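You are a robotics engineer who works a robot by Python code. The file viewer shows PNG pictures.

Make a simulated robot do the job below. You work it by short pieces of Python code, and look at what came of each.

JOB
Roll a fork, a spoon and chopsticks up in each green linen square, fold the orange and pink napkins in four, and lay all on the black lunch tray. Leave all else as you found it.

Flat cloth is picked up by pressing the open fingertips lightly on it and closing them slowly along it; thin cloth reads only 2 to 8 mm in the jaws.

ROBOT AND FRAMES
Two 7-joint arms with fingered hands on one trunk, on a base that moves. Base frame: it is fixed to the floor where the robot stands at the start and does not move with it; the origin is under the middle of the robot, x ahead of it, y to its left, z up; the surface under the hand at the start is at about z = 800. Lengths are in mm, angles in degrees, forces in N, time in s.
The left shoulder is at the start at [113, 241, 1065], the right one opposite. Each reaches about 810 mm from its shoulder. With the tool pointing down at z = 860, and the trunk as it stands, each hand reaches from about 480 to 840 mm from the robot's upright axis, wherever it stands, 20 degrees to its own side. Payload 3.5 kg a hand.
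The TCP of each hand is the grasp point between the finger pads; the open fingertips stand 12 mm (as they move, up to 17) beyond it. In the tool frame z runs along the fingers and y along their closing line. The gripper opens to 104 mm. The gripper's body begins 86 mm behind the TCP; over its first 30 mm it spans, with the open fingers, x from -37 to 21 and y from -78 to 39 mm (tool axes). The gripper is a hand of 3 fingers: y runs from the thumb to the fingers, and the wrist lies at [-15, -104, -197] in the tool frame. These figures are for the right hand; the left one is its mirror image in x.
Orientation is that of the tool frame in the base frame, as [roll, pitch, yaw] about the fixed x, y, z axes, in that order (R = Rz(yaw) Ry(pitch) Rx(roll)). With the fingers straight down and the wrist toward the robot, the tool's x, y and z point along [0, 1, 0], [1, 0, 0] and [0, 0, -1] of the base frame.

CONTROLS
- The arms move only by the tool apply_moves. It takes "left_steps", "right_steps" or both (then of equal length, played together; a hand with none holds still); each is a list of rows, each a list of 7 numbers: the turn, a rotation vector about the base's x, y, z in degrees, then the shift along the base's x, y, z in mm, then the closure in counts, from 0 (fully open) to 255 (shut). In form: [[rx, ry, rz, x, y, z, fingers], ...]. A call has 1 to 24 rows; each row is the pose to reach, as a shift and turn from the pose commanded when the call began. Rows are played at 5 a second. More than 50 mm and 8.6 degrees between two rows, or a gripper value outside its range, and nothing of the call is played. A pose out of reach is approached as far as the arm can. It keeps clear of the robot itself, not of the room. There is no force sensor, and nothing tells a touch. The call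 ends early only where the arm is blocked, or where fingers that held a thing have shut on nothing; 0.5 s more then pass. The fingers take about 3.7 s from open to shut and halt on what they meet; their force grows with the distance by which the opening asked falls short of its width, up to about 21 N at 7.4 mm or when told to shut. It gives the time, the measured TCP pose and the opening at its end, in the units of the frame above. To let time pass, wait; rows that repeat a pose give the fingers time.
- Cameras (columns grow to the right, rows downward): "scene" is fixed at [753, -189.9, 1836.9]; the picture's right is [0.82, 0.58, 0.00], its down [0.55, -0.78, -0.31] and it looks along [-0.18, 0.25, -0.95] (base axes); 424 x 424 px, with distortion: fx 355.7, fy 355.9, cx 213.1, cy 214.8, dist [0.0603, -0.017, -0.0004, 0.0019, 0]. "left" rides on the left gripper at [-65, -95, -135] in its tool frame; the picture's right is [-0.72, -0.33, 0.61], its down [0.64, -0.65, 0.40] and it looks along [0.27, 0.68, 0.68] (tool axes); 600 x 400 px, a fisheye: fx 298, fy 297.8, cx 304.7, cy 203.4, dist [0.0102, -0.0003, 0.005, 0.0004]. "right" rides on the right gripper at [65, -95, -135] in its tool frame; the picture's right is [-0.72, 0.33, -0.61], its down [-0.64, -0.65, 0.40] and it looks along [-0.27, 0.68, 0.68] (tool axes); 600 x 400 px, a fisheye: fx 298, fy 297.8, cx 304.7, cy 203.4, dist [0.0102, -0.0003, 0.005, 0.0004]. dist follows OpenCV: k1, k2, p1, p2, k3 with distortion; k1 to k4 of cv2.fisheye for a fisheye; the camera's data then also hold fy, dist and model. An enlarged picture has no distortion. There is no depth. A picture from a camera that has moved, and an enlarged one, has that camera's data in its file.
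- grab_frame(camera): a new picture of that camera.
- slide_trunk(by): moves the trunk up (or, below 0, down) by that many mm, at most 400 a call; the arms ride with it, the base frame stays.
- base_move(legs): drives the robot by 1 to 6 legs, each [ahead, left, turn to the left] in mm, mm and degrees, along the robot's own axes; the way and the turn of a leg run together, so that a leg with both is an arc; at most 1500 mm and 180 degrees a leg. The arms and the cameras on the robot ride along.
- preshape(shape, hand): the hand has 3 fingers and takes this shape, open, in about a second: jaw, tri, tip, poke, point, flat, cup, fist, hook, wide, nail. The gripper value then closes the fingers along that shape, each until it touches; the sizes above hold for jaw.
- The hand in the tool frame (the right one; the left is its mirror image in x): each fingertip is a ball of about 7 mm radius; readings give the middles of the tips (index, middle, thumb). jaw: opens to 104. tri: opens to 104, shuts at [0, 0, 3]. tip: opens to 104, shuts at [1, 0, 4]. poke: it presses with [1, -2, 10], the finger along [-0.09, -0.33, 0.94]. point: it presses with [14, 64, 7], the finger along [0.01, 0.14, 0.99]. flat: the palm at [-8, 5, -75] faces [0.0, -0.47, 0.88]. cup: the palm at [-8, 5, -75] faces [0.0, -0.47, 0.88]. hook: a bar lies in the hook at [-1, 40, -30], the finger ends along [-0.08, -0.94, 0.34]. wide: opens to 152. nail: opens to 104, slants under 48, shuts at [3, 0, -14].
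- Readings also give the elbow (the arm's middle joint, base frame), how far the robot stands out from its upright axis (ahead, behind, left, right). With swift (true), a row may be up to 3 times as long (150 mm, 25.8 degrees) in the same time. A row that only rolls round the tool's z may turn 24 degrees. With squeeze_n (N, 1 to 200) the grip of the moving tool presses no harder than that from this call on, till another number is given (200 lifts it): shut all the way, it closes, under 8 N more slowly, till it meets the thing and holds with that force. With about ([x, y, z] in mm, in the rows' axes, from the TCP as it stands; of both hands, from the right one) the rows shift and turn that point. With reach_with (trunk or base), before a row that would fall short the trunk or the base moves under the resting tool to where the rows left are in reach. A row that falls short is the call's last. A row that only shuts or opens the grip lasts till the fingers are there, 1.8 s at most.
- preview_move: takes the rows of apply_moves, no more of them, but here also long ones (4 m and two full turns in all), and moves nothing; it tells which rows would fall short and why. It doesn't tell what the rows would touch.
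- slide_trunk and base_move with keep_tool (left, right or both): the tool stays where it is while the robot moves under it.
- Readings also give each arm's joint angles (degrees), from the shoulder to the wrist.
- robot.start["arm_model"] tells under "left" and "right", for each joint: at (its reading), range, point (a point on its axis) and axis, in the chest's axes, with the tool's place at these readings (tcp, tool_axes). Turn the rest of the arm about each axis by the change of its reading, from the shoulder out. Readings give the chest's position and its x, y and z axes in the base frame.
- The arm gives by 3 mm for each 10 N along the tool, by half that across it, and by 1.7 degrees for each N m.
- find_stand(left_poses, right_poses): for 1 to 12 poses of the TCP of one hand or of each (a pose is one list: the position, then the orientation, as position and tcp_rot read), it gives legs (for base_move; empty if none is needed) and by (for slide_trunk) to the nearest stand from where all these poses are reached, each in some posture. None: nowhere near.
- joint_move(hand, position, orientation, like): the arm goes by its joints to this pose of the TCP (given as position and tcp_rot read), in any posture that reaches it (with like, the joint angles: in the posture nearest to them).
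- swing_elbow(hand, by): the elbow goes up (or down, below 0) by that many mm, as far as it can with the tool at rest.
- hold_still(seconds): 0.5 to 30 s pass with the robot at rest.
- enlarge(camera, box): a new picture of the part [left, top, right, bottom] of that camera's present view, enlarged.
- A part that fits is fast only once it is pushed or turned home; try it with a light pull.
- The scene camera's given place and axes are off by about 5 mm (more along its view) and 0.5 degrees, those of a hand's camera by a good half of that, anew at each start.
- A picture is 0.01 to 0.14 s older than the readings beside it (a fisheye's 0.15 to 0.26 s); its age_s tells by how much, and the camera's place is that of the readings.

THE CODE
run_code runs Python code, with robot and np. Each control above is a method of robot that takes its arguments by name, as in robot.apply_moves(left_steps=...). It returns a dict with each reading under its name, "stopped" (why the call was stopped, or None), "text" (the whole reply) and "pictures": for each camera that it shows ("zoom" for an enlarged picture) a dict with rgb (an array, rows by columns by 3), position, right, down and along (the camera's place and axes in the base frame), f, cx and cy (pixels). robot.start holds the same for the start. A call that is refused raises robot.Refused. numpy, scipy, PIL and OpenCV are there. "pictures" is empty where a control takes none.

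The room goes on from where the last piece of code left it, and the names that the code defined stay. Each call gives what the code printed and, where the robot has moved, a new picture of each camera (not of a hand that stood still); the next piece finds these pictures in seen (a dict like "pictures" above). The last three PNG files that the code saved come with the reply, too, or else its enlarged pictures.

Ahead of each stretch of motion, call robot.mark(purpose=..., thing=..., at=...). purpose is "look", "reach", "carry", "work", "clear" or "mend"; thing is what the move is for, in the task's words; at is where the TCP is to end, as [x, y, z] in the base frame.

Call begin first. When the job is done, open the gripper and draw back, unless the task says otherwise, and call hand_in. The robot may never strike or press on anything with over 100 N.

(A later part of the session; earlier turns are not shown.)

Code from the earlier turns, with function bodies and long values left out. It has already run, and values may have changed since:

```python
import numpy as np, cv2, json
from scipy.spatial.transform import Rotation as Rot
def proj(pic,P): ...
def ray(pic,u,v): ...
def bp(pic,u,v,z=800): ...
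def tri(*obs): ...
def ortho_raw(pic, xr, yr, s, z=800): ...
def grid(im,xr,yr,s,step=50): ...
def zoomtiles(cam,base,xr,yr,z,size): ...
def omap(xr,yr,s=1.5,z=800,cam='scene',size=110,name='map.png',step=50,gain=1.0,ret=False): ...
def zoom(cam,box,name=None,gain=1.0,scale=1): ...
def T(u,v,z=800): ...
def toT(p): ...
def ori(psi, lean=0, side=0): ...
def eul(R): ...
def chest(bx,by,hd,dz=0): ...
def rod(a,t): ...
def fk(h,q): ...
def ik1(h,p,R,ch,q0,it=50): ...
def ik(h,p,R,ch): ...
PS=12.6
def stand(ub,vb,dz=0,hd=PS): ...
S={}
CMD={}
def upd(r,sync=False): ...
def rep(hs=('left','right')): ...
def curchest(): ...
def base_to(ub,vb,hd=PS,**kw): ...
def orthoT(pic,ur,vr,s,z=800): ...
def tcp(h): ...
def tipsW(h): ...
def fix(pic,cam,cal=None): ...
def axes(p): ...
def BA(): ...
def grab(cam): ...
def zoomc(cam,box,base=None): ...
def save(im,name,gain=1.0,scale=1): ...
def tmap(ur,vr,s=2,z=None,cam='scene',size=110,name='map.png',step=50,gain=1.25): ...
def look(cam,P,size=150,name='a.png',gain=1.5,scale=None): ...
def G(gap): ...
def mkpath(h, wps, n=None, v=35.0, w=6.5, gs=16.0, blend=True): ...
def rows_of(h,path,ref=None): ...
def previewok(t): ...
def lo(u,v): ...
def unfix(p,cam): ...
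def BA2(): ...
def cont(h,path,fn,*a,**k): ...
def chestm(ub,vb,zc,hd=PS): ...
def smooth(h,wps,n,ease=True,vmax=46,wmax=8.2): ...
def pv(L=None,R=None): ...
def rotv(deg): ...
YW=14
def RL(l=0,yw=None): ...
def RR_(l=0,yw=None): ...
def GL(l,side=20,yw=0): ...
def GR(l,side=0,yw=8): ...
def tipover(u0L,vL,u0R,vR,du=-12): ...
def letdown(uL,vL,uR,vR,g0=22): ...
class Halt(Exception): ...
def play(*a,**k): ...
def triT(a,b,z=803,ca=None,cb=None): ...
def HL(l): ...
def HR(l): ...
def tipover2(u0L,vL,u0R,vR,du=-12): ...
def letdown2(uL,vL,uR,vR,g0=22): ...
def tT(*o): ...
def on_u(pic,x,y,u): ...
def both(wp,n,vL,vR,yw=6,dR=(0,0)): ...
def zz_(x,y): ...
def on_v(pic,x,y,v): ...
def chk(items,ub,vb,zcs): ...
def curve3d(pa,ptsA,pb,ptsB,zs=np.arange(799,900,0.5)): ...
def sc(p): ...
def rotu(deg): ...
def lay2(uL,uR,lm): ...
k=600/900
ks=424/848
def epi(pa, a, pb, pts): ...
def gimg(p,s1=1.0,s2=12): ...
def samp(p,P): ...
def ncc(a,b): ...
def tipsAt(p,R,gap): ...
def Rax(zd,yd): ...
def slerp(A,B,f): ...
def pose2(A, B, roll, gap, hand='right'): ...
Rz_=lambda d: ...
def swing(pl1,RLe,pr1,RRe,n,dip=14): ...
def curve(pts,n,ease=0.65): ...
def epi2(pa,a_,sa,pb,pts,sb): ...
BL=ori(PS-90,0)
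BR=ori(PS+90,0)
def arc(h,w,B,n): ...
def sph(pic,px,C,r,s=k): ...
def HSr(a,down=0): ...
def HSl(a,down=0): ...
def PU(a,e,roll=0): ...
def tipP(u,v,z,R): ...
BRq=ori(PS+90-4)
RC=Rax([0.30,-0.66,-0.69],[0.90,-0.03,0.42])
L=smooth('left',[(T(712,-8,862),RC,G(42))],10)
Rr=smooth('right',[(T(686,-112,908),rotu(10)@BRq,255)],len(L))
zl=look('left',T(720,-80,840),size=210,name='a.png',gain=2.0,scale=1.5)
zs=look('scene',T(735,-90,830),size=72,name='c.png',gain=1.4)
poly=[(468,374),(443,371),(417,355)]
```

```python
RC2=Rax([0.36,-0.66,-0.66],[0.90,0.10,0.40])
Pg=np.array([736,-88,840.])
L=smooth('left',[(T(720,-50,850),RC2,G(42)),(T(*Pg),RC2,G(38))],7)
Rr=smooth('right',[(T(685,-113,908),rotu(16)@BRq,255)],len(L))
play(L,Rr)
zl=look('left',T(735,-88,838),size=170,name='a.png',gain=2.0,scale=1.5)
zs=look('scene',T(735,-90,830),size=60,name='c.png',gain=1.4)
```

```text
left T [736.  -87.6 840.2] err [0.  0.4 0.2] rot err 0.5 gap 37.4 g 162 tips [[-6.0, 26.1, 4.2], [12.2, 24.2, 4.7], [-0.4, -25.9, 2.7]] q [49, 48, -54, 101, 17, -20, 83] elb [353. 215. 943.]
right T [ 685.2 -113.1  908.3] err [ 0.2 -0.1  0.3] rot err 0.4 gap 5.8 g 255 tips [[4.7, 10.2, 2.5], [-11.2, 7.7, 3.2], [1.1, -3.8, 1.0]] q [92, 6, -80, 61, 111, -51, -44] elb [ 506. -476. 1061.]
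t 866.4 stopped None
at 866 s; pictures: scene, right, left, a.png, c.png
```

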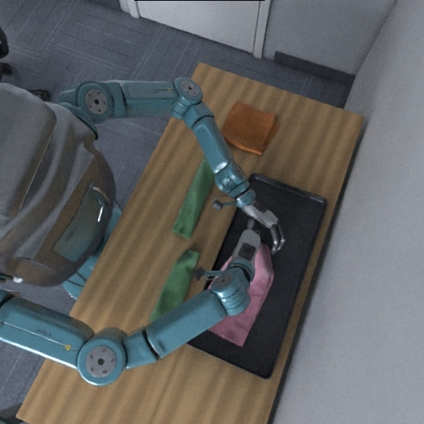

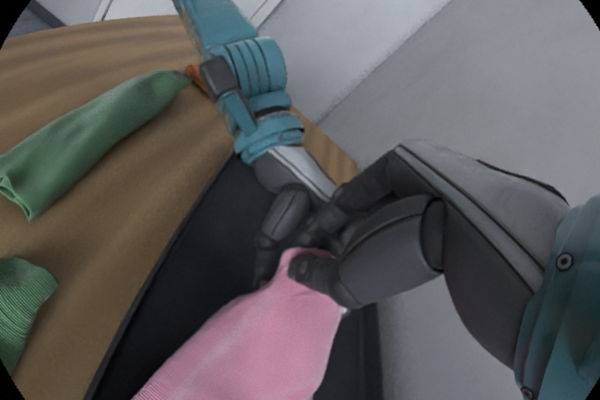

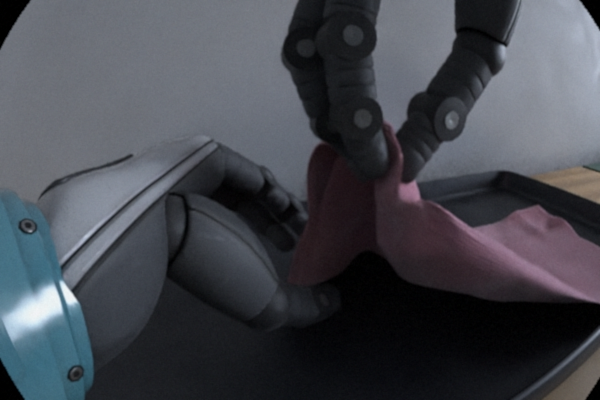

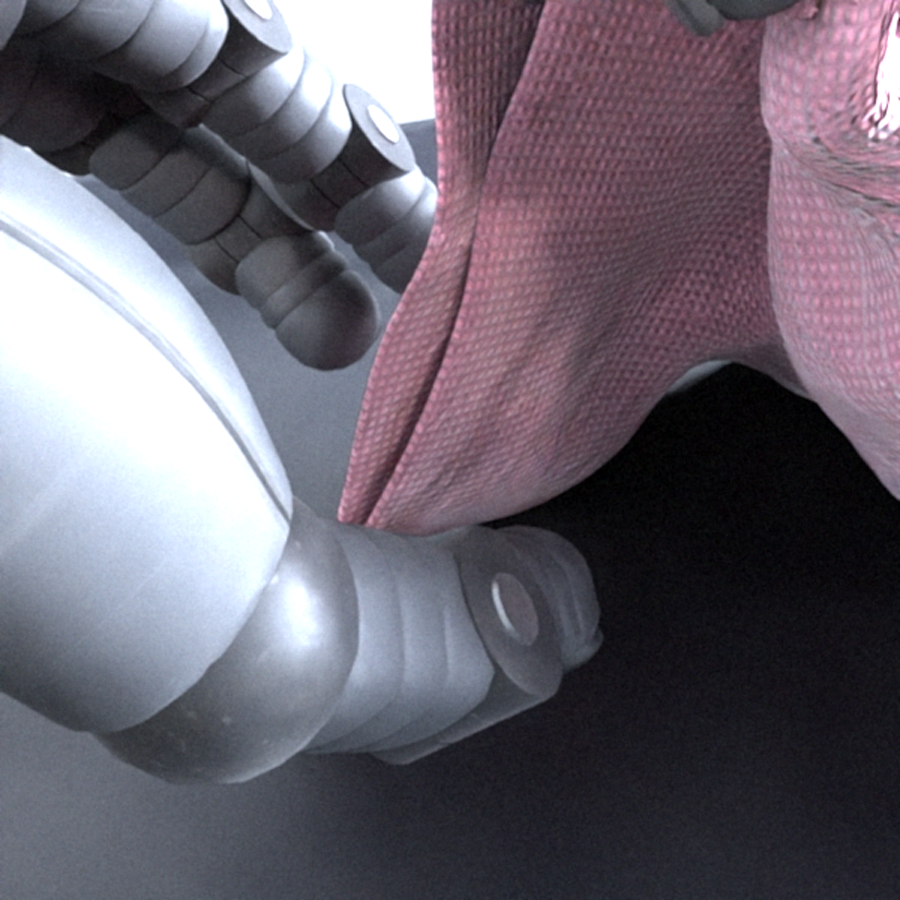

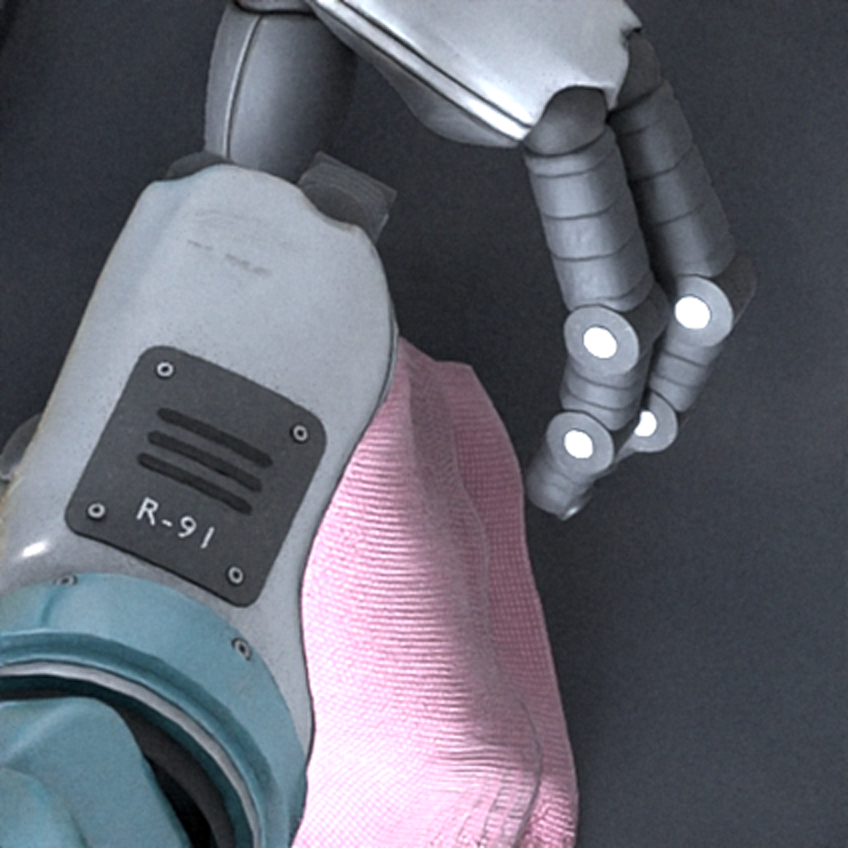

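```python
L=mkpath('left',[(T(735,-91,840),RC2,255,8),(None,None,255,2)])
play(L,None,squeeze_n=18)
zl=look('left',T(735,-88,838),size=170,name='a.png',gain=2.0,scale=1.5)
for vb in (-234,-290):
  for ln,ru in ((-15,0),(-22,0),(-22,10),(-28,10)):
    print(vb,ln,ru,end=' ')
    chk([('left',T(752,-215,937),rotv(ln)@BL),('left',T(746,-300,900),rotu(ru)@rotv(ln)@BL),('left',T(744,-350,835),rotu(ru)@rotv(ln)@BL),('right',T(640,-215,937),rotu(10)@BR),('right',T(632,-345,835),rotu(25)@BR)],109,vb,[1111])
```

```text
left T [735.  -90.6 840. ] err [0.  0.4 0. ] rot err 0.5 gap 5.0 g 255 tips [[-7.1, 8.4, 3.0], [11.3, 7.0, 2.1], [-0.4, -2.3, 1.8]] q [49, 48, -54, 102, 16, -21, 83] elb [353. 214. 941.]
t 870.5 stopped None
-234 -15 0 1111 l:e0/m38j2 l:e0/m26j2 l:e0/m15j2 r:e0/m44j2 r:e0/m43j6
-234 -22 0 1111 l:e0/m42j2 l:e0/m30j2 l:e0/m20j2 r:e0/m44j2 r:e0/m43j6
-234 -22 10 1111 l:e0/m42j2 l:e0/m24j2 l:e0/m13j2 r:e0/m44j2 r:e0/m43j6
-234 -28 10 1111 l:e0/m45j2 l:e0/m27j2 l:e0/m17j2 r:e0/m44j2 r:e0/m43j6
-290 -15 0 1111 l:e0/m43j6 l:e0/m35j2 l:e0/m26j2 r:e0/m36j2 r:e0/m49j6
-290 -22 0 1111 l:e0/m49j6 l:e0/m39j2 l:e0/m30j2 r:e0/m36j2 r:e0/m49j6
-290 -22 10 1111 l:e0/m49j6 l:e0/m34j2 l:e0/m25j2 r:e0/m36j2 r:e0/m49j6
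-290 -28 10 1111 l:e0/m53j2 l:e0/m37j2 l:e0/m28j2 r:e0/m36j2 r:e0/m49j6
at 871 s; pictures: scene, left, a.png
```

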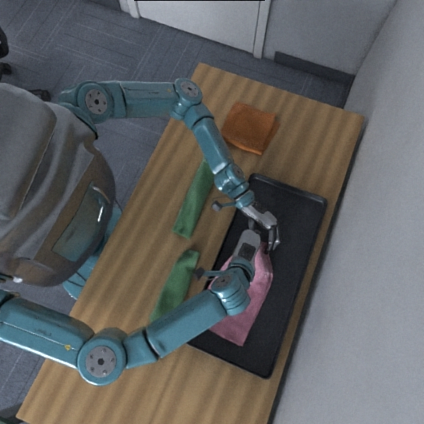

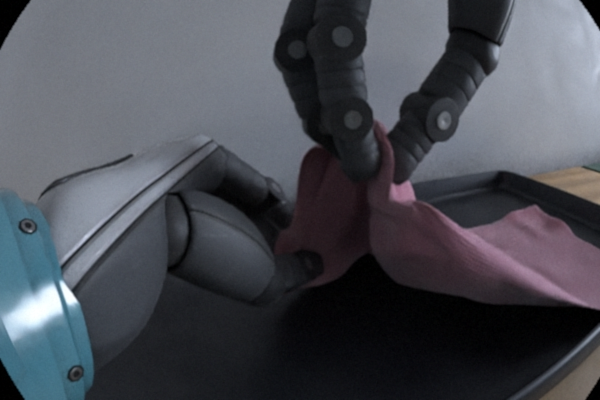

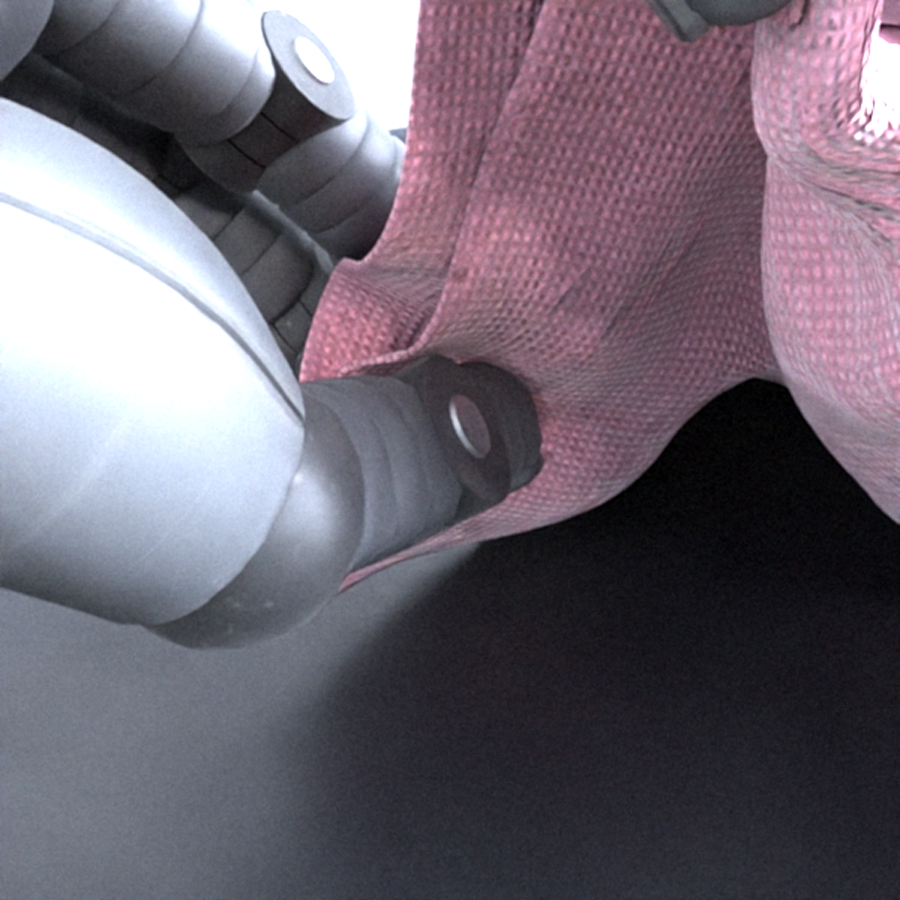

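```python
RV=rotu(-8)@rotv(-20)@ori(PS-90-3)
robot.mark(purpose='work',thing='pink napkin: second fold',at=[float(x) for x in T(745,-345,835)])
L=smooth('left',[(T(750,-128,882),slerp(RC2,RV,0.5),255),(T(751,-210,932),RV,255)],18)
Rr=smooth('right',[(T(660,-145,920),rotu(14)@BRq,255),(T(644,-205,934),rotu(12)@BRq,255)],len(L))
print([round(np.linalg.norm(a[0]-b[0])) for a,b in zip(L,Rr)])
play(L,Rr)
zl=look('left',T(700,-205,890),size=300,name='a.png',gain=1.6,scale=1.5)
zr=look('right',T(700,-240,870),size=330,name='b.png',gain=1.1,scale=1.5)
zs=look('scene',T(700,-270,840),size=120,name='c.png',gain=1.4)
```

```text
[88, 90, 92, 94, 97, 99, 101, 103, 104, 104, 105, 105, 105, 106, 106, 106, 107, 107]
left T [ 750.5 -209.1  932. ] err [-0.5  0.9  0. ] rot err 0.4 gap 2.2 g 255 tips [[-6.5, 7.4, 3.3], [10.7, 6.7, 2.9], [-0.1, -2.2, 1.2]] q [127, 15, -136, 72, -2, 31, 84] elb [ 487.   64. 1213.]
right T [ 644.2 -205.6  934.3] err [ 0.2 -0.6  0.3] rot err 0.2 gap 5.8 g 255 tips [[4.7, 10.2, 2.5], [-11.2, 7.7, 3.2], [1.1, -3.8, 1.0]] q [97, 25, -82, 86, 110, -52, -33] elb [ 491. -577. 1084.]
t 874.8 stopped None
at 875 s; pictures: scene, right, left, a.png, b.png, c.png
```

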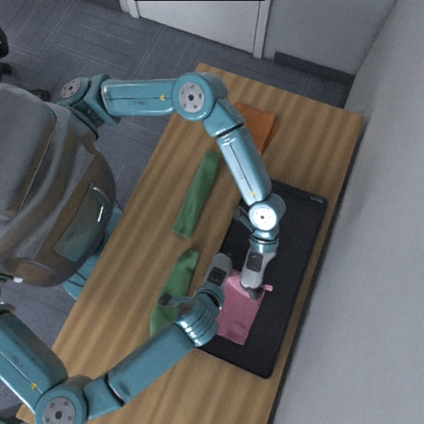

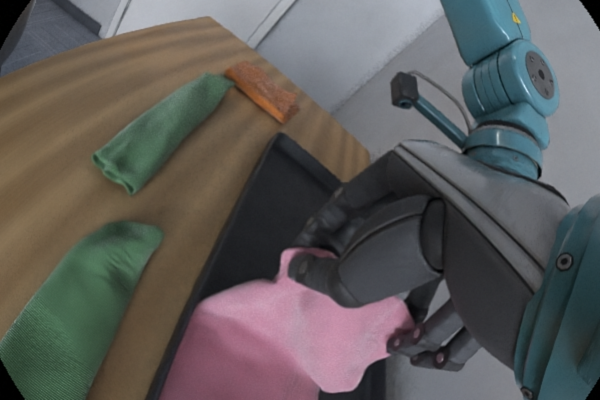

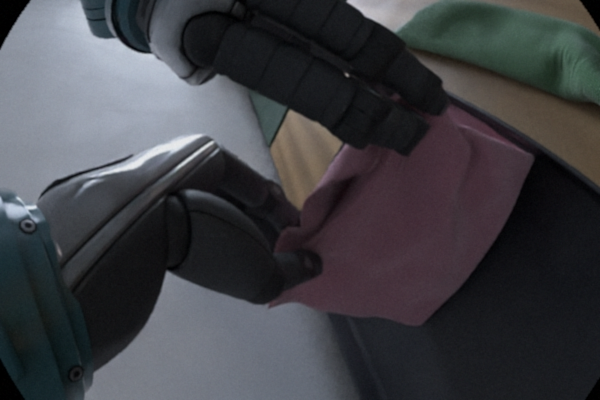

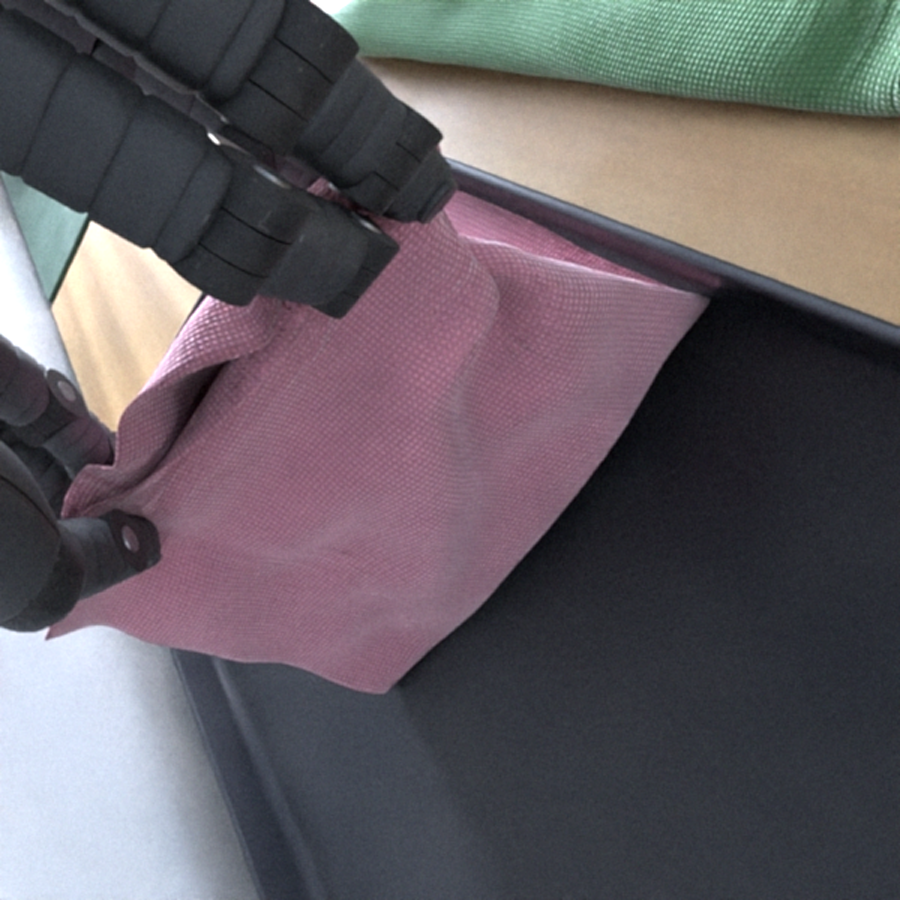

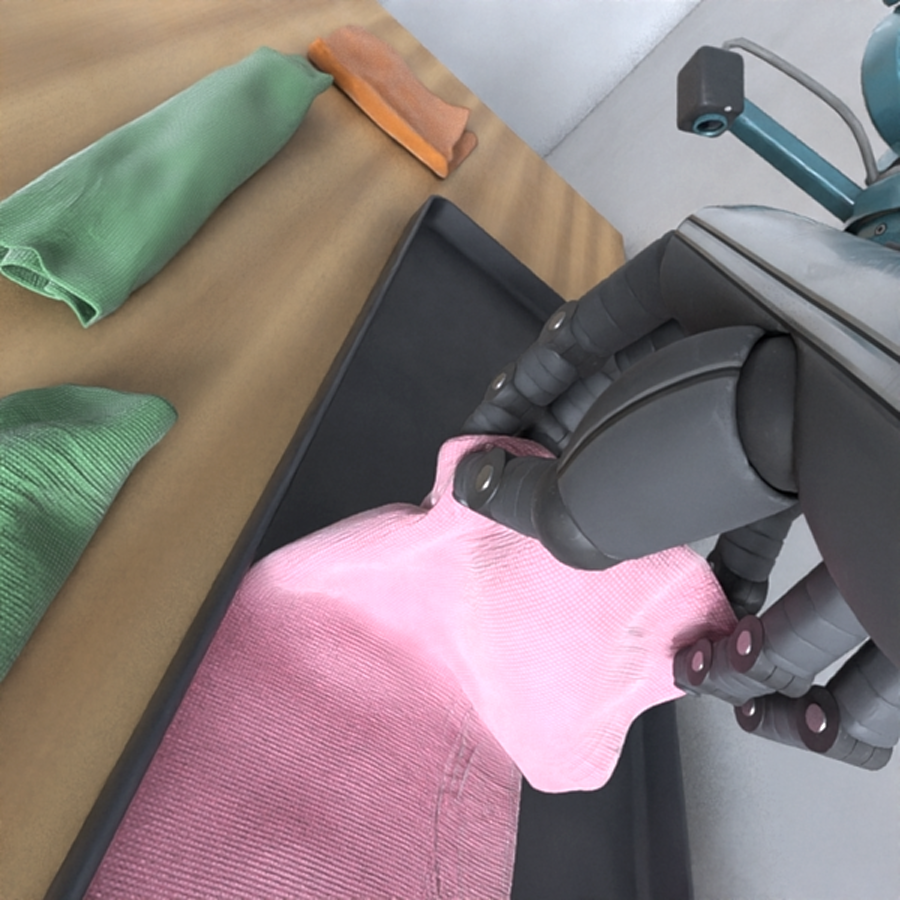

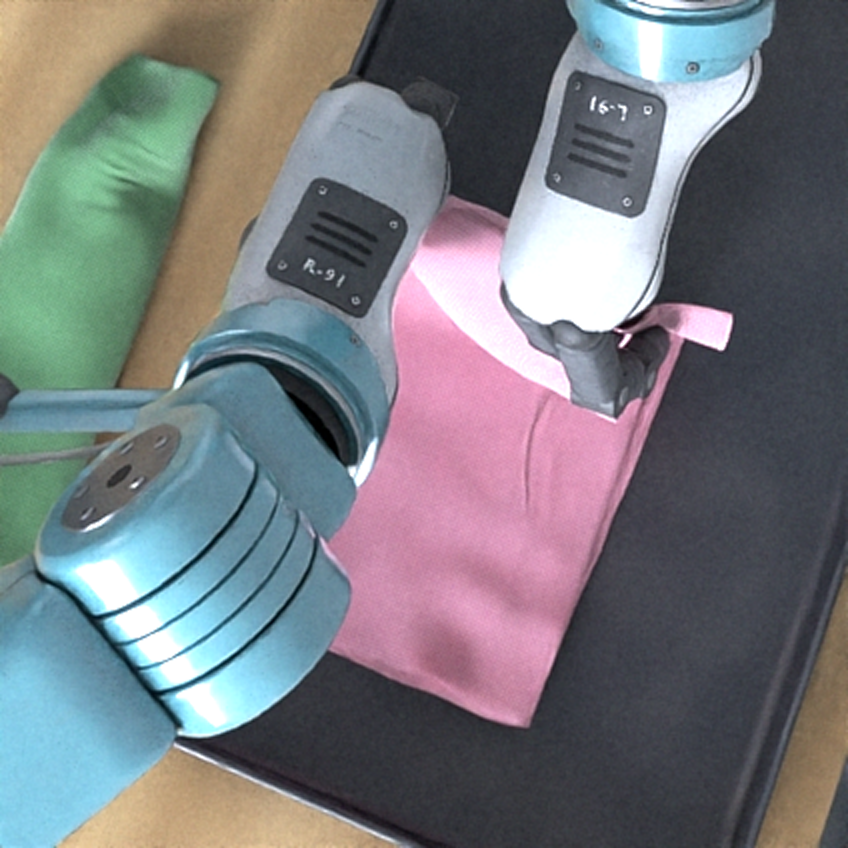

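```python
print('far right',np.round(toT(bp(zs,528*ks,726*ks,805))),'end',np.round(toT(bp(zs,335*ks,652*ks,806))),'hem',np.round(toT(bp(zs,640*ks,455*ks,805))))
for p in [(708,297),(640,410),(560,520),(480,605),(388,692)]: print('bend',np.round(toT(bp(zl,p[0]*k,p[1]*k,812))))
print('outer corner',tT((zl,47*k,638*k),(zs,733*ks,314*ks)),tT((zl,47*k,638*k),(zs,724*ks,350*ks)))
print('bend far',tT((zl,388*k,692*k),(zs,683*ks,340*ks)))
```

```text
far right [ 777. -355.  805.] end [ 697. -359.  806.] hem [ 782. -243.  805.]
bend [ 623. -200.  812.]
bend [ 656. -191.  812.]
bend [ 694. -183.  812.]
bend [ 732. -180.  812.]
bend [ 780. -179.  812.]
outer corner (array([ 785.4, -197.5,  943. ]), [1.8, 1.8]) (array([ 790.1, -206.4,  938. ]), [6.2, 6.2])
bend far (array([ 786.5, -188.5,  795.9]), [4.8, 4.8])
at 875 s; pictures: none, as the robot has not moved
```

```python
BLq=ori(PS-90-2); 
L=smooth('left',[(T(749,-256,918),rotu(-3)@rotv(-20)@BLq,255),(T(746,-296,884),rotu(3)@rotv(-21)@BLq,255),(T(743,-322,838),rotu(8)@rotv(-22)@BLq,255)],14)
Rr=smooth('right',[(T(641,-252,920),rotu(17)@BRq,255),(T(638,-292,886),rotu(23)@BRq,255),(T(636,-318,841),rotu(28)@BRq,255)],len(L))
play(L,Rr)
zl=look('left',T(700,-260,825),size=330,name='a.png',gain=1.6,scale=1.5)
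zr=look('right',T(690,-335,815),size=260,name='b.png',gain=1.3,scale=1.5)
zs=look('scene',T(720,-280,820),size=100,name='c.png',gain=1.4)
```

```text
left T [ 742.5 -322.2  838.2] err [-0.5 -0.2  0.2] rot err 0.3 gap 2.2 g 255 tips [[-7.0, 8.8, 4.4], [10.7, 6.7, 2.9], [-0.1, -2.2, 1.2]] q [112, -8, -128, 53, -46, 33, 123] elb [ 502.  -59. 1139.]
right T [ 636.2 -318.1  841.2] err [ 0.2 -0.1  0.2] rot err 0.4 gap 5.8 g 255 tips [[4.1, 9.9, 2.5], [-11.2, 7.7, 3.2], [1.1, -3.8, 1.0]] q [71, 44, -70, 87, 128, -50, -70] elb [ 415. -663.  994.]
t 878.1 stopped None
at 878 s; pictures: scene, right, left, a.png, b.png, c.png
```

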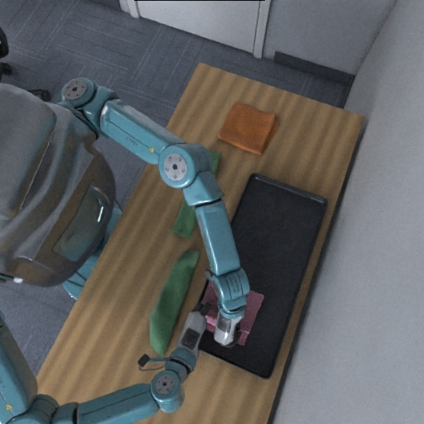

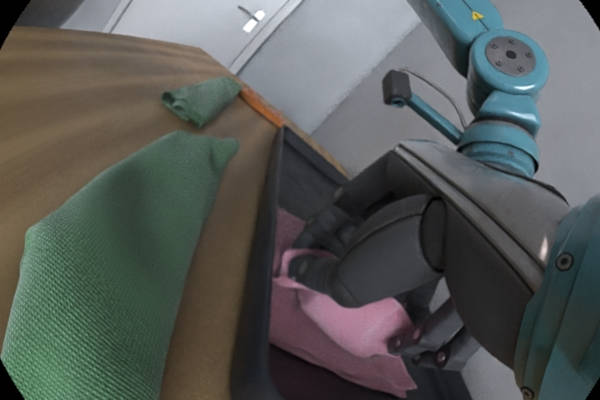

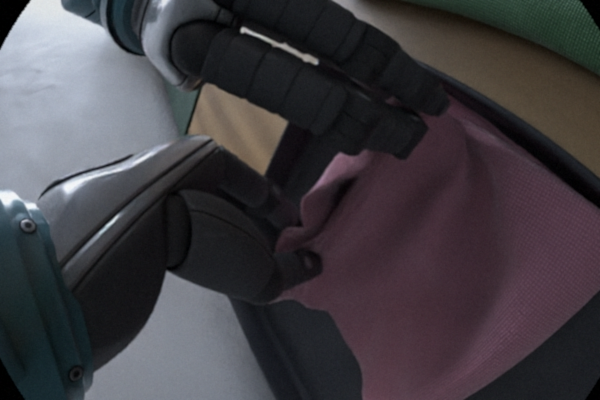

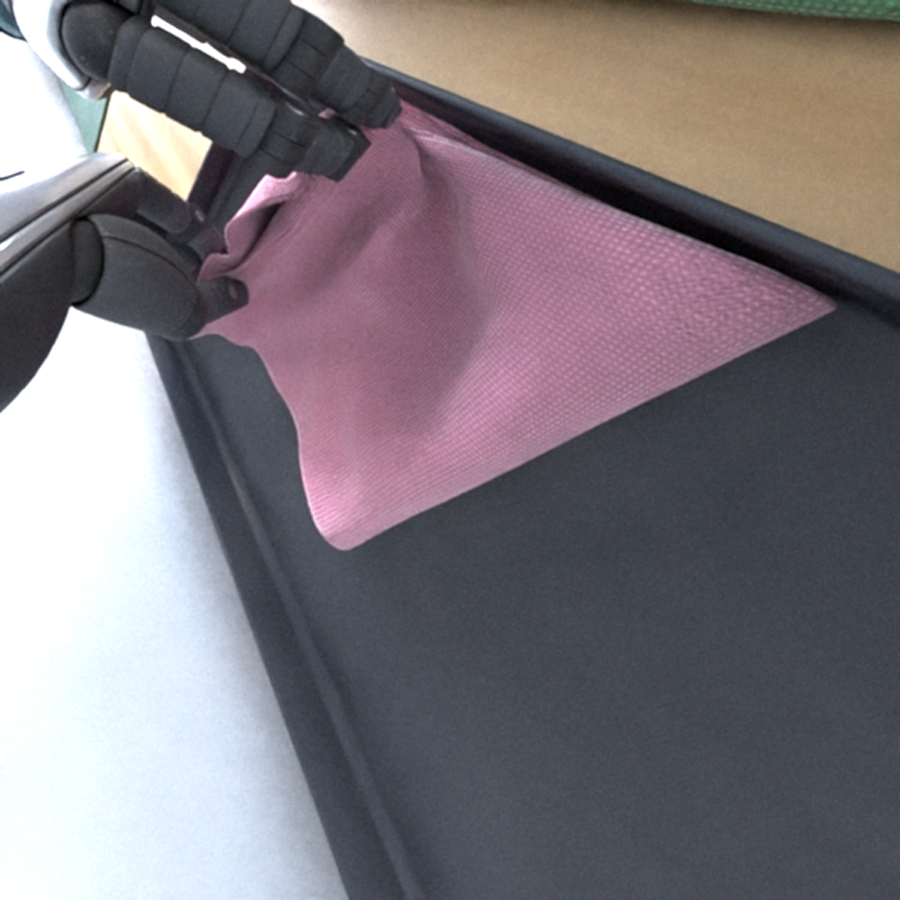

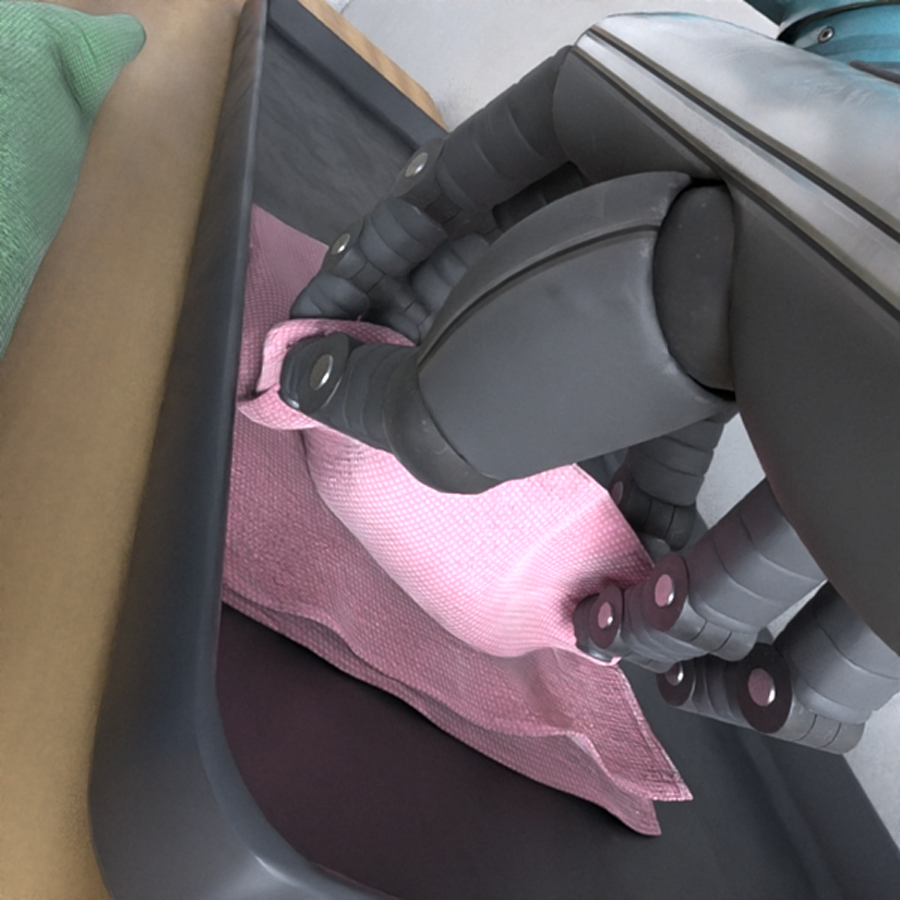

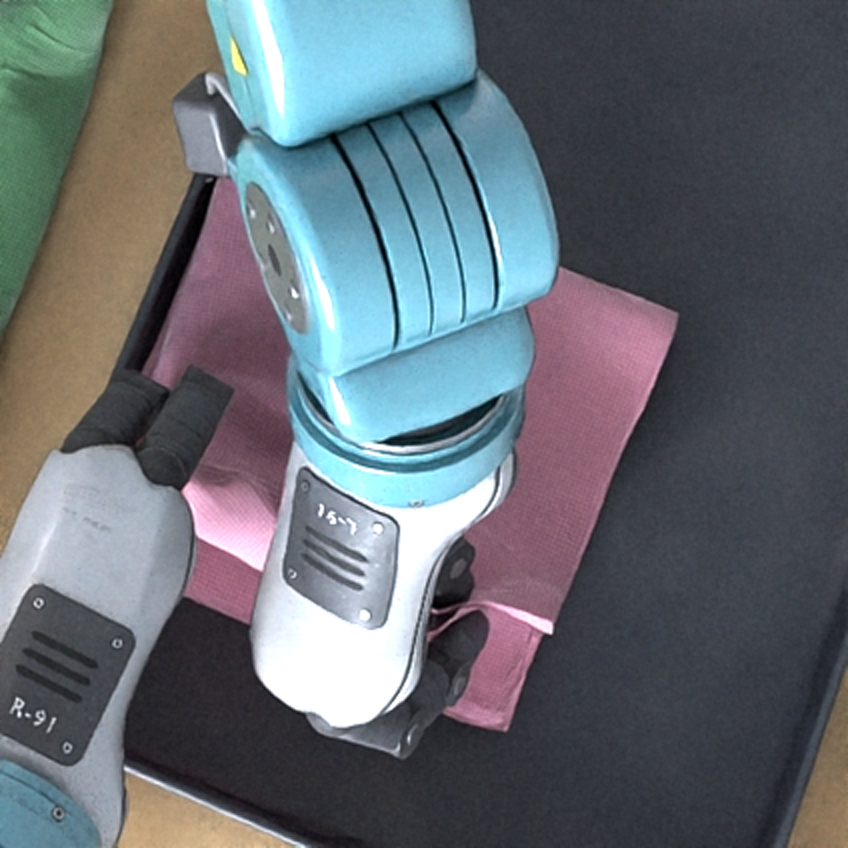

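```python
print('far right',np.round(toT(bp(zs,508*ks,728*ks,805))),'end',np.round(toT(bp(zs,190*ks,602*ks,806))))
print('crease far',tT((zl,335*k,548*k),(zs,678*ks,314*ks)), 'near',np.round(toT(bp(zl,836*k,306*k,815))),np.round(toT(bp(zs,218*ks,178*ks,815))),'mid',np.round(toT(bp(zl,600*k,425*k,812))),np.round(toT(bp(zs,562*ks,266*ks,815))))
print('outer corner',np.round(toT(bp(zs,552*ks,633*ks,850))))
print('end r cam',[np.round(toT(bp(zr,p[0]*k,p[1]*k,805))) for p in [(225,603),(400,697),(660,834)]])
```

```text
far right [ 778. -355.  805.] end [ 668. -359.  806.]
crease far (array([ 781.7, -211.6,  827. ]), [2.3, 2.3]) near [ 624. -207.  815.] [ 623. -229.  815.] mid [ 674. -205.  812.] [ 741. -212.  815.]
outer corner [ 777. -324.  850.]
end r cam [array([ 643., -354.,  805.]), array([ 691., -354.,  805.]), array([ 783., -353.,  805.])]
at 878 s; pictures: none, as the robot has not moved
```

```python
RLe=CMD['left'][1]; RRe=CMD['right'][1]
robot.mark(purpose='clear',thing='pink napkin',at=[float(x) for x in T(715,-290,915)])
L=mkpath('left',[(T(743,-321,829),RLe,255,2),(T(743,-329,830),RLe,G(24),4),(T(742,-340,848),RLe,G(30),2),(T(738,-340,880),RLe,G(34),2)])
Rr=mkpath('right',[(T(637,-318,833),RRe,255,2),(T(637,-326,836),RRe,G(24),4),(T(637,-338,853),RRe,G(30),2),(T(634,-348,885),RRe,G(34),2)])
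L=cont('left',L,smooth,[(T(705,-270,925),rotv(-12)@ori(PS-65),G(44)),(T(640,-185,935),ori(PS-35),G(55))],11)
Rr=cont('right',Rr,smooth,[(T(610,-400,925),rotu(12)@ori(PS+62),G(44)),(T(575,-440,935),ori(PS+32),G(55))],11)
while len(L)<len(Rr): L.append(L[-1])
while len(Rr)<len(L): Rr.append(Rr[-1])
print(len(L))
play(L,Rr)
tmap((590,890),(-430,-130),s=3,z=810,name='map.png',size=72)
zr=look('right',T(700,-290,815),size=240,name='b.png',gain=1.3,scale=1.5)
```

```text
21
PREVIEW 0 21 left hand would fall short: row 18, 19, 20, 21 (row 18: joint 3, 7 at its end (1 is at the shoulder); short by 23.0 mm and 7.0 degrees; another posture of the arm reaches the last pose; with reach_with the robot looks for a place from which the rows are in reach)
left fingertips at the last pose, as now bent (base frame): [[670.0, -51.0, 931.0], [675.0, -34.0, 932.0], [663.0, -40.0, 934.0]]
right fingertips at the last pose, as now bent (base frame): [[662.0, -294.0, 933.0], [671.0, -306.0, 933.0], [654.0, -306.0, 935.0]]
Traceback (most recent call last):
  File "code384", line 11, in <module>
    play(L,Rr)
    ~~~~^^^^^^
  File "code73", line 6, in play
    if r is None: raise Halt('stopped')
                  ^^^^^^^^^^^^^^^^^^^^^
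Halt: stopped
at 878 s; pictures: scene
```

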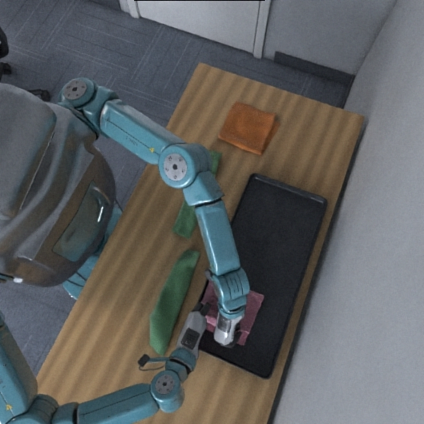

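```python
L=mkpath('left',[(T(743,-321,829),RLe,255,2),(T(743,-329,830),RLe,G(24),4),(T(742,-340,848),RLe,G(30),2),(T(738,-340,880),RLe,G(34),2)])
Rr=mkpath('right',[(T(637,-318,833),RRe,255,2),(T(637,-326,836),RRe,G(24),4),(T(637,-338,853),RRe,G(30),2),(T(634,-348,885),RRe,G(34),2)])
L=cont('left',L,smooth,[(T(712,-280,925),rotu(-4)@rotv(-15)@ori(PS-82),G(44)),(T(665,-190,940),rotu(-10)@rotv(-10)@ori(PS-70),G(55))],9)
Rr=cont('right',Rr,smooth,[(T(612,-395,925),rotu(14)@ori(PS+68),G(44)),(T(580,-435,935),rotu(4)@ori(PS+45),G(55))],9)
while len(L)<len(Rr): L.append(L[-1])
while len(Rr)<len(L): Rr.append(Rr[-1])
play(L,Rr)
tmap((590,890),(-430,-130),s=3,z=810,name='map.png',size=72)
zr=look('right',T(700,-290,815),size=240,name='b.png',gain=1.3,scale=1.5)
```

```text
left T [ 665.3 -189.5  939.7] err [ 0.3  0.5 -0.3] rot err 0.3 gap 53.6 g 120 tips [[-5.7, 34.1, 4.9], [10.8, 34.2, 4.5], [-0.3, -34.8, 2.2]] q [117, 38, -109, 103, -78, 28, 168] elb [ 456.  173. 1163.]
right T [ 580.3 -435.4  935.4] err [ 0.3 -0.4  0.4] rot err 0.2 gap 53.3 g 120 tips [[5.8, 34.0, 4.0], [-11.2, 34.7, 4.1], [0.1, -35.0, 3.0]] q [98, 70, -81, 126, 86, -55, 13] elb [ 338. -748. 1102.]
t 882.4 stopped None
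at 882 s; pictures: scene, right, left, map.png, b.png
```

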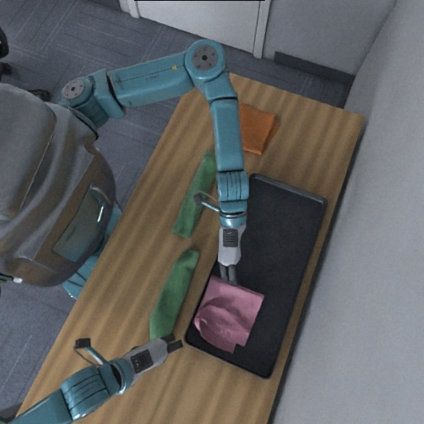

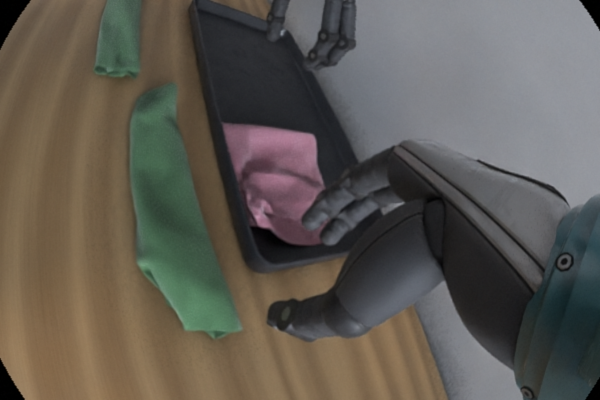

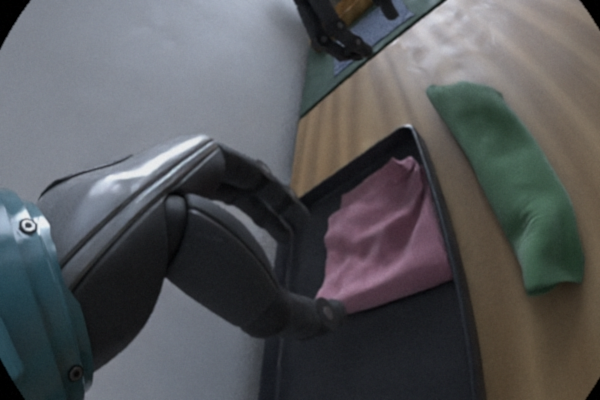

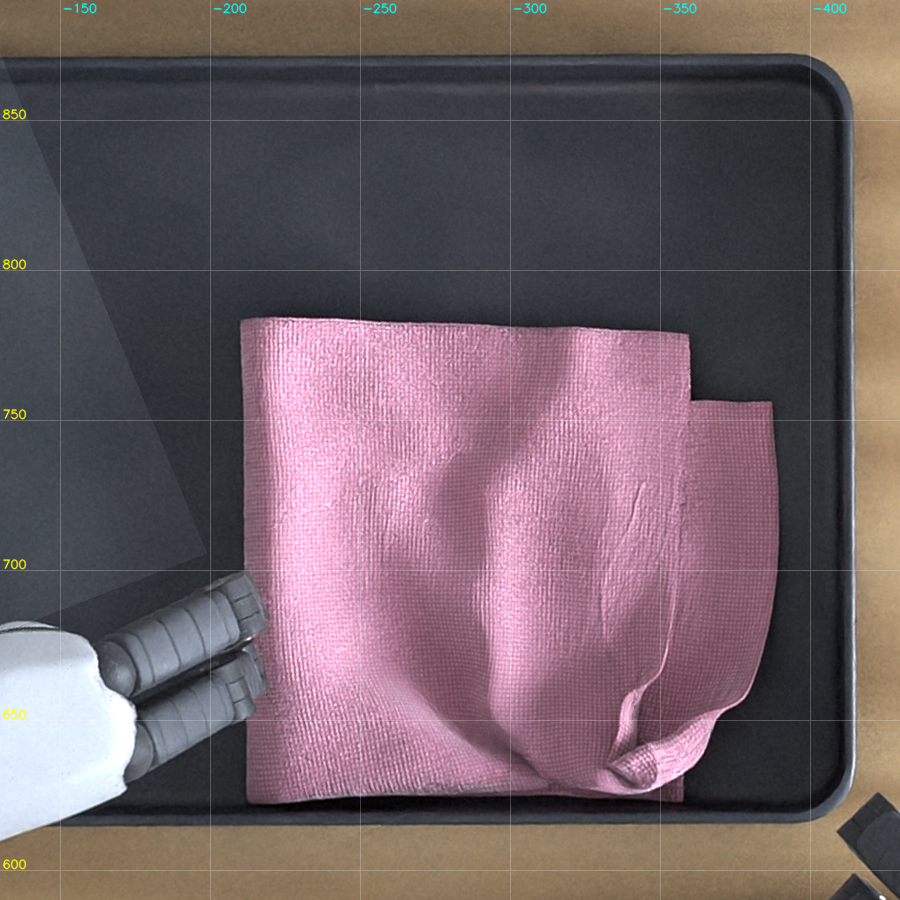

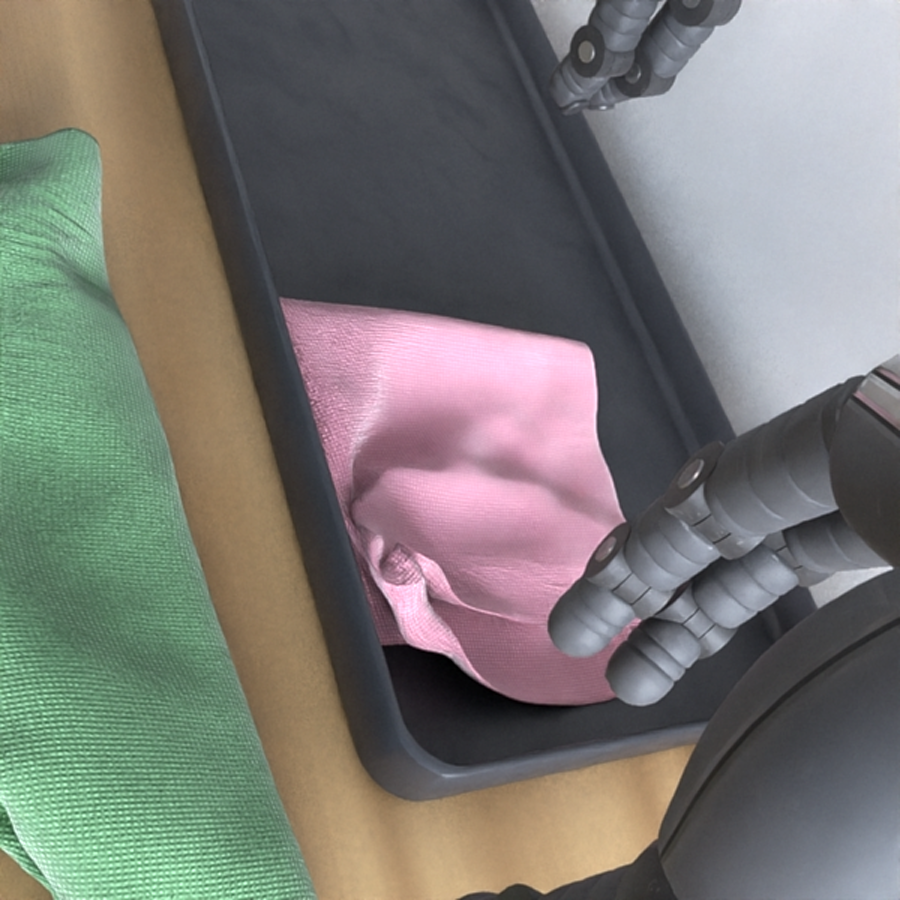

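```python
tmap((440,640),(-500,-130),s=3,z=815,name='map.png',size=80)
print(robot.start['left_joint angles'],robot.start['right_joint angles'])
```

```text
[1.8, 64.8, 55.2, 136.2, 80.5, -102.7, 24.8] [107.5, 9.5, -77.4, 94.9, 56.2, -97.9, 78.9]
at 882 s; pictures: map.png
```

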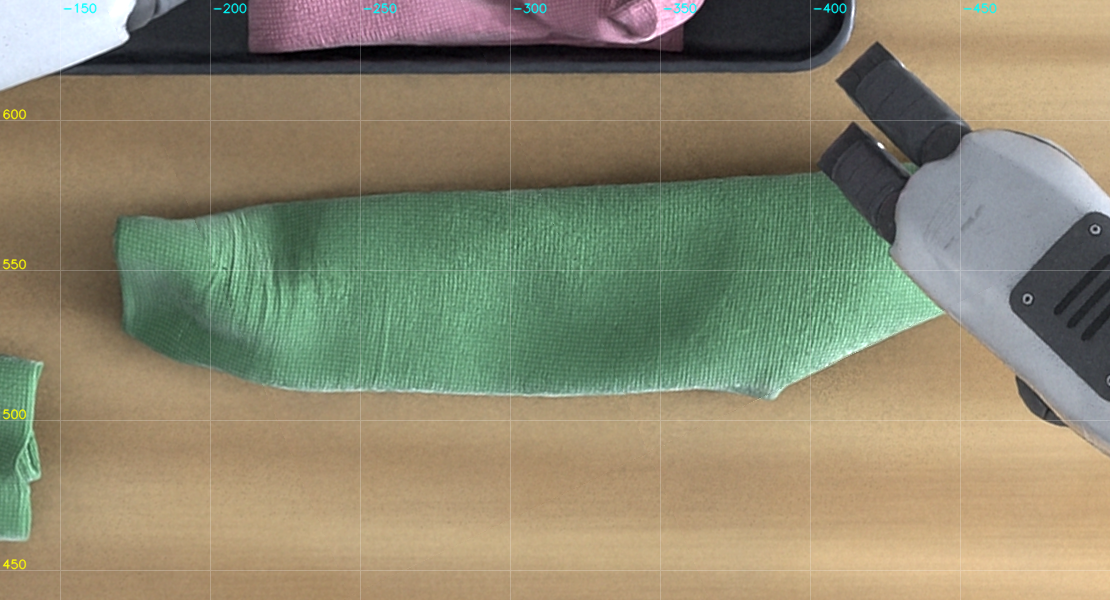

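```python
print(YW)
for ub,vb,zc in ((109,-234,1111),(109,-290,1111),(109,-290,1170),(60,-290,1111),(60,-290,1170),(20,-300,1170)):
    ch=chestm(ub,vb,zc); out=[]
    for h,p,R in (('left',T(546,-188,811),RL(-1.5,8)),('right',T(562,-445,811),RR_(-1.5,8)),('left',T(560,-188,925),RL(-1.5,8)),('left',T(848,-122,885),RL(-12,8)),('right',T(848,-379,885),RR_(-12,8)),('left',T(815,-122,823),RL(-8,8)),('right',T(815,-379,823),RR_(-8,8))):
        q,err,mg,jt=ik(h,p,R,ch)[:4]; out.append(f'{h[0]}:e{err:.0f}/m{mg:.0f}j{jt}')
        if p[2]==811 or (h=='left' and p[2]==885): out.append(str(np.round(q).astype(int).tolist()))
    print(ub,vb,zc,' '.join(out))
```

```text
14
109 -234 1111 l:e0/m15j4 [89, 27, -99, 129, 32, -91, 97] r:e0/m7j4 [64, 63, -72, 137, 31, -75, 68] l:e0/m13j4 l:e0/m43j2 [85, 20, -68, 69, 36, -60, 43] r:e0/m47j2 l:e0/m45j2 r:e0/m49j2
109 -290 1111 l:e0/m9j4 [79, 40, -90, 135, 28, -90, 86] r:e0/m8j4 [73, 51, -82, 136, 29, -83, 76] l:e0/m7j4 l:e0/m50j2 [84, 27, -66, 72, 40, -58, 37] r:e0/m39j2 l:e0/m52j2 r:e0/m41j2
109 -290 1170 l:e0/m18j4 [46, 36, -67, 126, 13, -87, 65] r:e0/m18j4 [56, 48, -75, 126, 20, -76, 70] l:e0/m12j4 l:e0/m45j2 [76, 22, -65, 60, 37, -49, 34] r:e0/m34j2 l:e0/m46j2 r:e0/m36j2
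60 -290 1111 l:e0/m18j4 [76, 39, -82, 126, 30, -86, 77] r:e0/m18j4 [74, 48, -79, 126, 33, -78, 70] l:e0/m18j4 l:e0/m40j2 [88, 17, -64, 49, 44, -51, 25] r:e0/m29j2 l:e0/m43j2 r:e0/m32j2
60 -290 1170 l:e0/m28j4 [51, 33, -66, 116, 17, -82, 61] r:e0/m28j4 [59, 44, -73, 116, 25, -72, 65] l:e0/m22j4 l:e0/m23j4 [84, 7, -64, 25, 50, -37, 14] r:e8/m12j4 l:e0/m32j4 r:e0/m13j4
20 -300 1170 l:e0/m36j4 [53, 32, -63, 108, 21, -77, 56] r:e0/m38j4 [62, 39, -73, 106, 27, -69, 61] l:e0/m31j4 l:e40/m6j4 [87, 0, -77, 8, 72, -29, 1] r:e50/m10j4 l:e31/m6j4 r:e48/m20j4
at 882 s; pictures: none, as the robot has not moved
```

```python
ch=chestm(85,-280,1111)
q0=np.array(S['left_joint angles']); 
q1,err,mg,jt=ik1('left',T(560,-186,915),RL(-1.5,8),ch,[95,40,-90,130,30,-88,88])[:4]; print(np.round(q1),err,mg,jt)
for f in np.linspace(0,1,7):
    p,R,pts,ax=fk('left',q0+(q1-q0)*f); P=ch[1]@p+ch[0]; Rw=ch[1]@R
    print(round(f,2),np.round(toT(P)),'z',np.round(toT(Rw[:,2]*100)),'cam',np.round(toT(P+Rw@np.array([-65,-95,-135.]))),'elb',np.round(toT(ch[1]@pts[3]+ch[0])))
```

```text
[109.  38. -95. 131.  54. -84.  89.] 3.093922068881801e-13 12.815987062703385 4
0.0 [ 641. -235.  934.] z [ 17. -17. -97.] cam [ 526. -149. 1038.] elb [ 433.  126. 1159.]
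0.17 [ 612. -307.  997.] z [ 14. -54. -83.] cam [ 503. -183. 1061.] elb [ 434.  126. 1154.]
0.33 [ 616. -335. 1055.] z [ 21. -73. -65.] cam [ 491. -213. 1085.] elb [ 436.  125. 1149.]
0.5 [ 641. -327. 1074.] z [ 34. -75. -57.] cam [ 491. -236. 1102.] elb [ 437.  124. 1144.]
0.67 [ 656. -295. 1042.] z [ 42. -61. -68.] cam [ 495. -249. 1101.] elb [ 438.  124. 1139.]
0.83 [ 632. -248.  976.] z [ 31. -35. -88.] cam [ 487. -250. 1079.] elb [ 439.  123. 1134.]
1.0 [ 560. -186.  915.] z [   3.    0. -100.] cam [ 453. -237. 1047.] elb [ 440.  122. 1129.]
at 882 s; pictures: none, as the robot has not moved
```

```python
def jm(h,p,R,like):
    e=Rot.from_matrix(R).as_euler('xyz',degrees=True)
    r=robot.joint_move(hand=h,position=[float(x) for x in p],orientation=[float(x) for x in e],like=[float(x) for x in like]); upd(r,True); return r
robot.mark(purpose='reach',thing='second green roll',at=[float(x) for x in T(546,-188,811)])
base_to(85,-280)
r=jm('left',T(556,-186,905),RL(-1.5,8),[95,38,-92,130,42,-86,88]); print(r['stopped']); rep()
```

```text
base [  82.5 -281.4] 12.7 stopped None
None
left T [ 556.1 -186.   904.4] err [0. 0. 0.] rot err 0.0 gap 53.6 g 120 tips [[-5.7, 34.1, 4.9], [10.8, 34.2, 4.5], [-0.3, -34.8, 2.2]] q [96, 38, -86, 131, 48, -90, 84] elb [ 438.  122. 1083.]
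right T [ 555.9 -480.7  935.4] err [0. 0. 0.] rot err 0.0 gap 53.6 g 120 tips [[5.8, 34.0, 4.0], [-11.2, 34.7, 4.1], [0.1, -35.0, 3.0]] q [98, 70, -81, 126, 86, -55, 13] elb [ 314. -793. 1102.]
t 886.9 stopped None
at 887 s; pictures: scene, right, left
```

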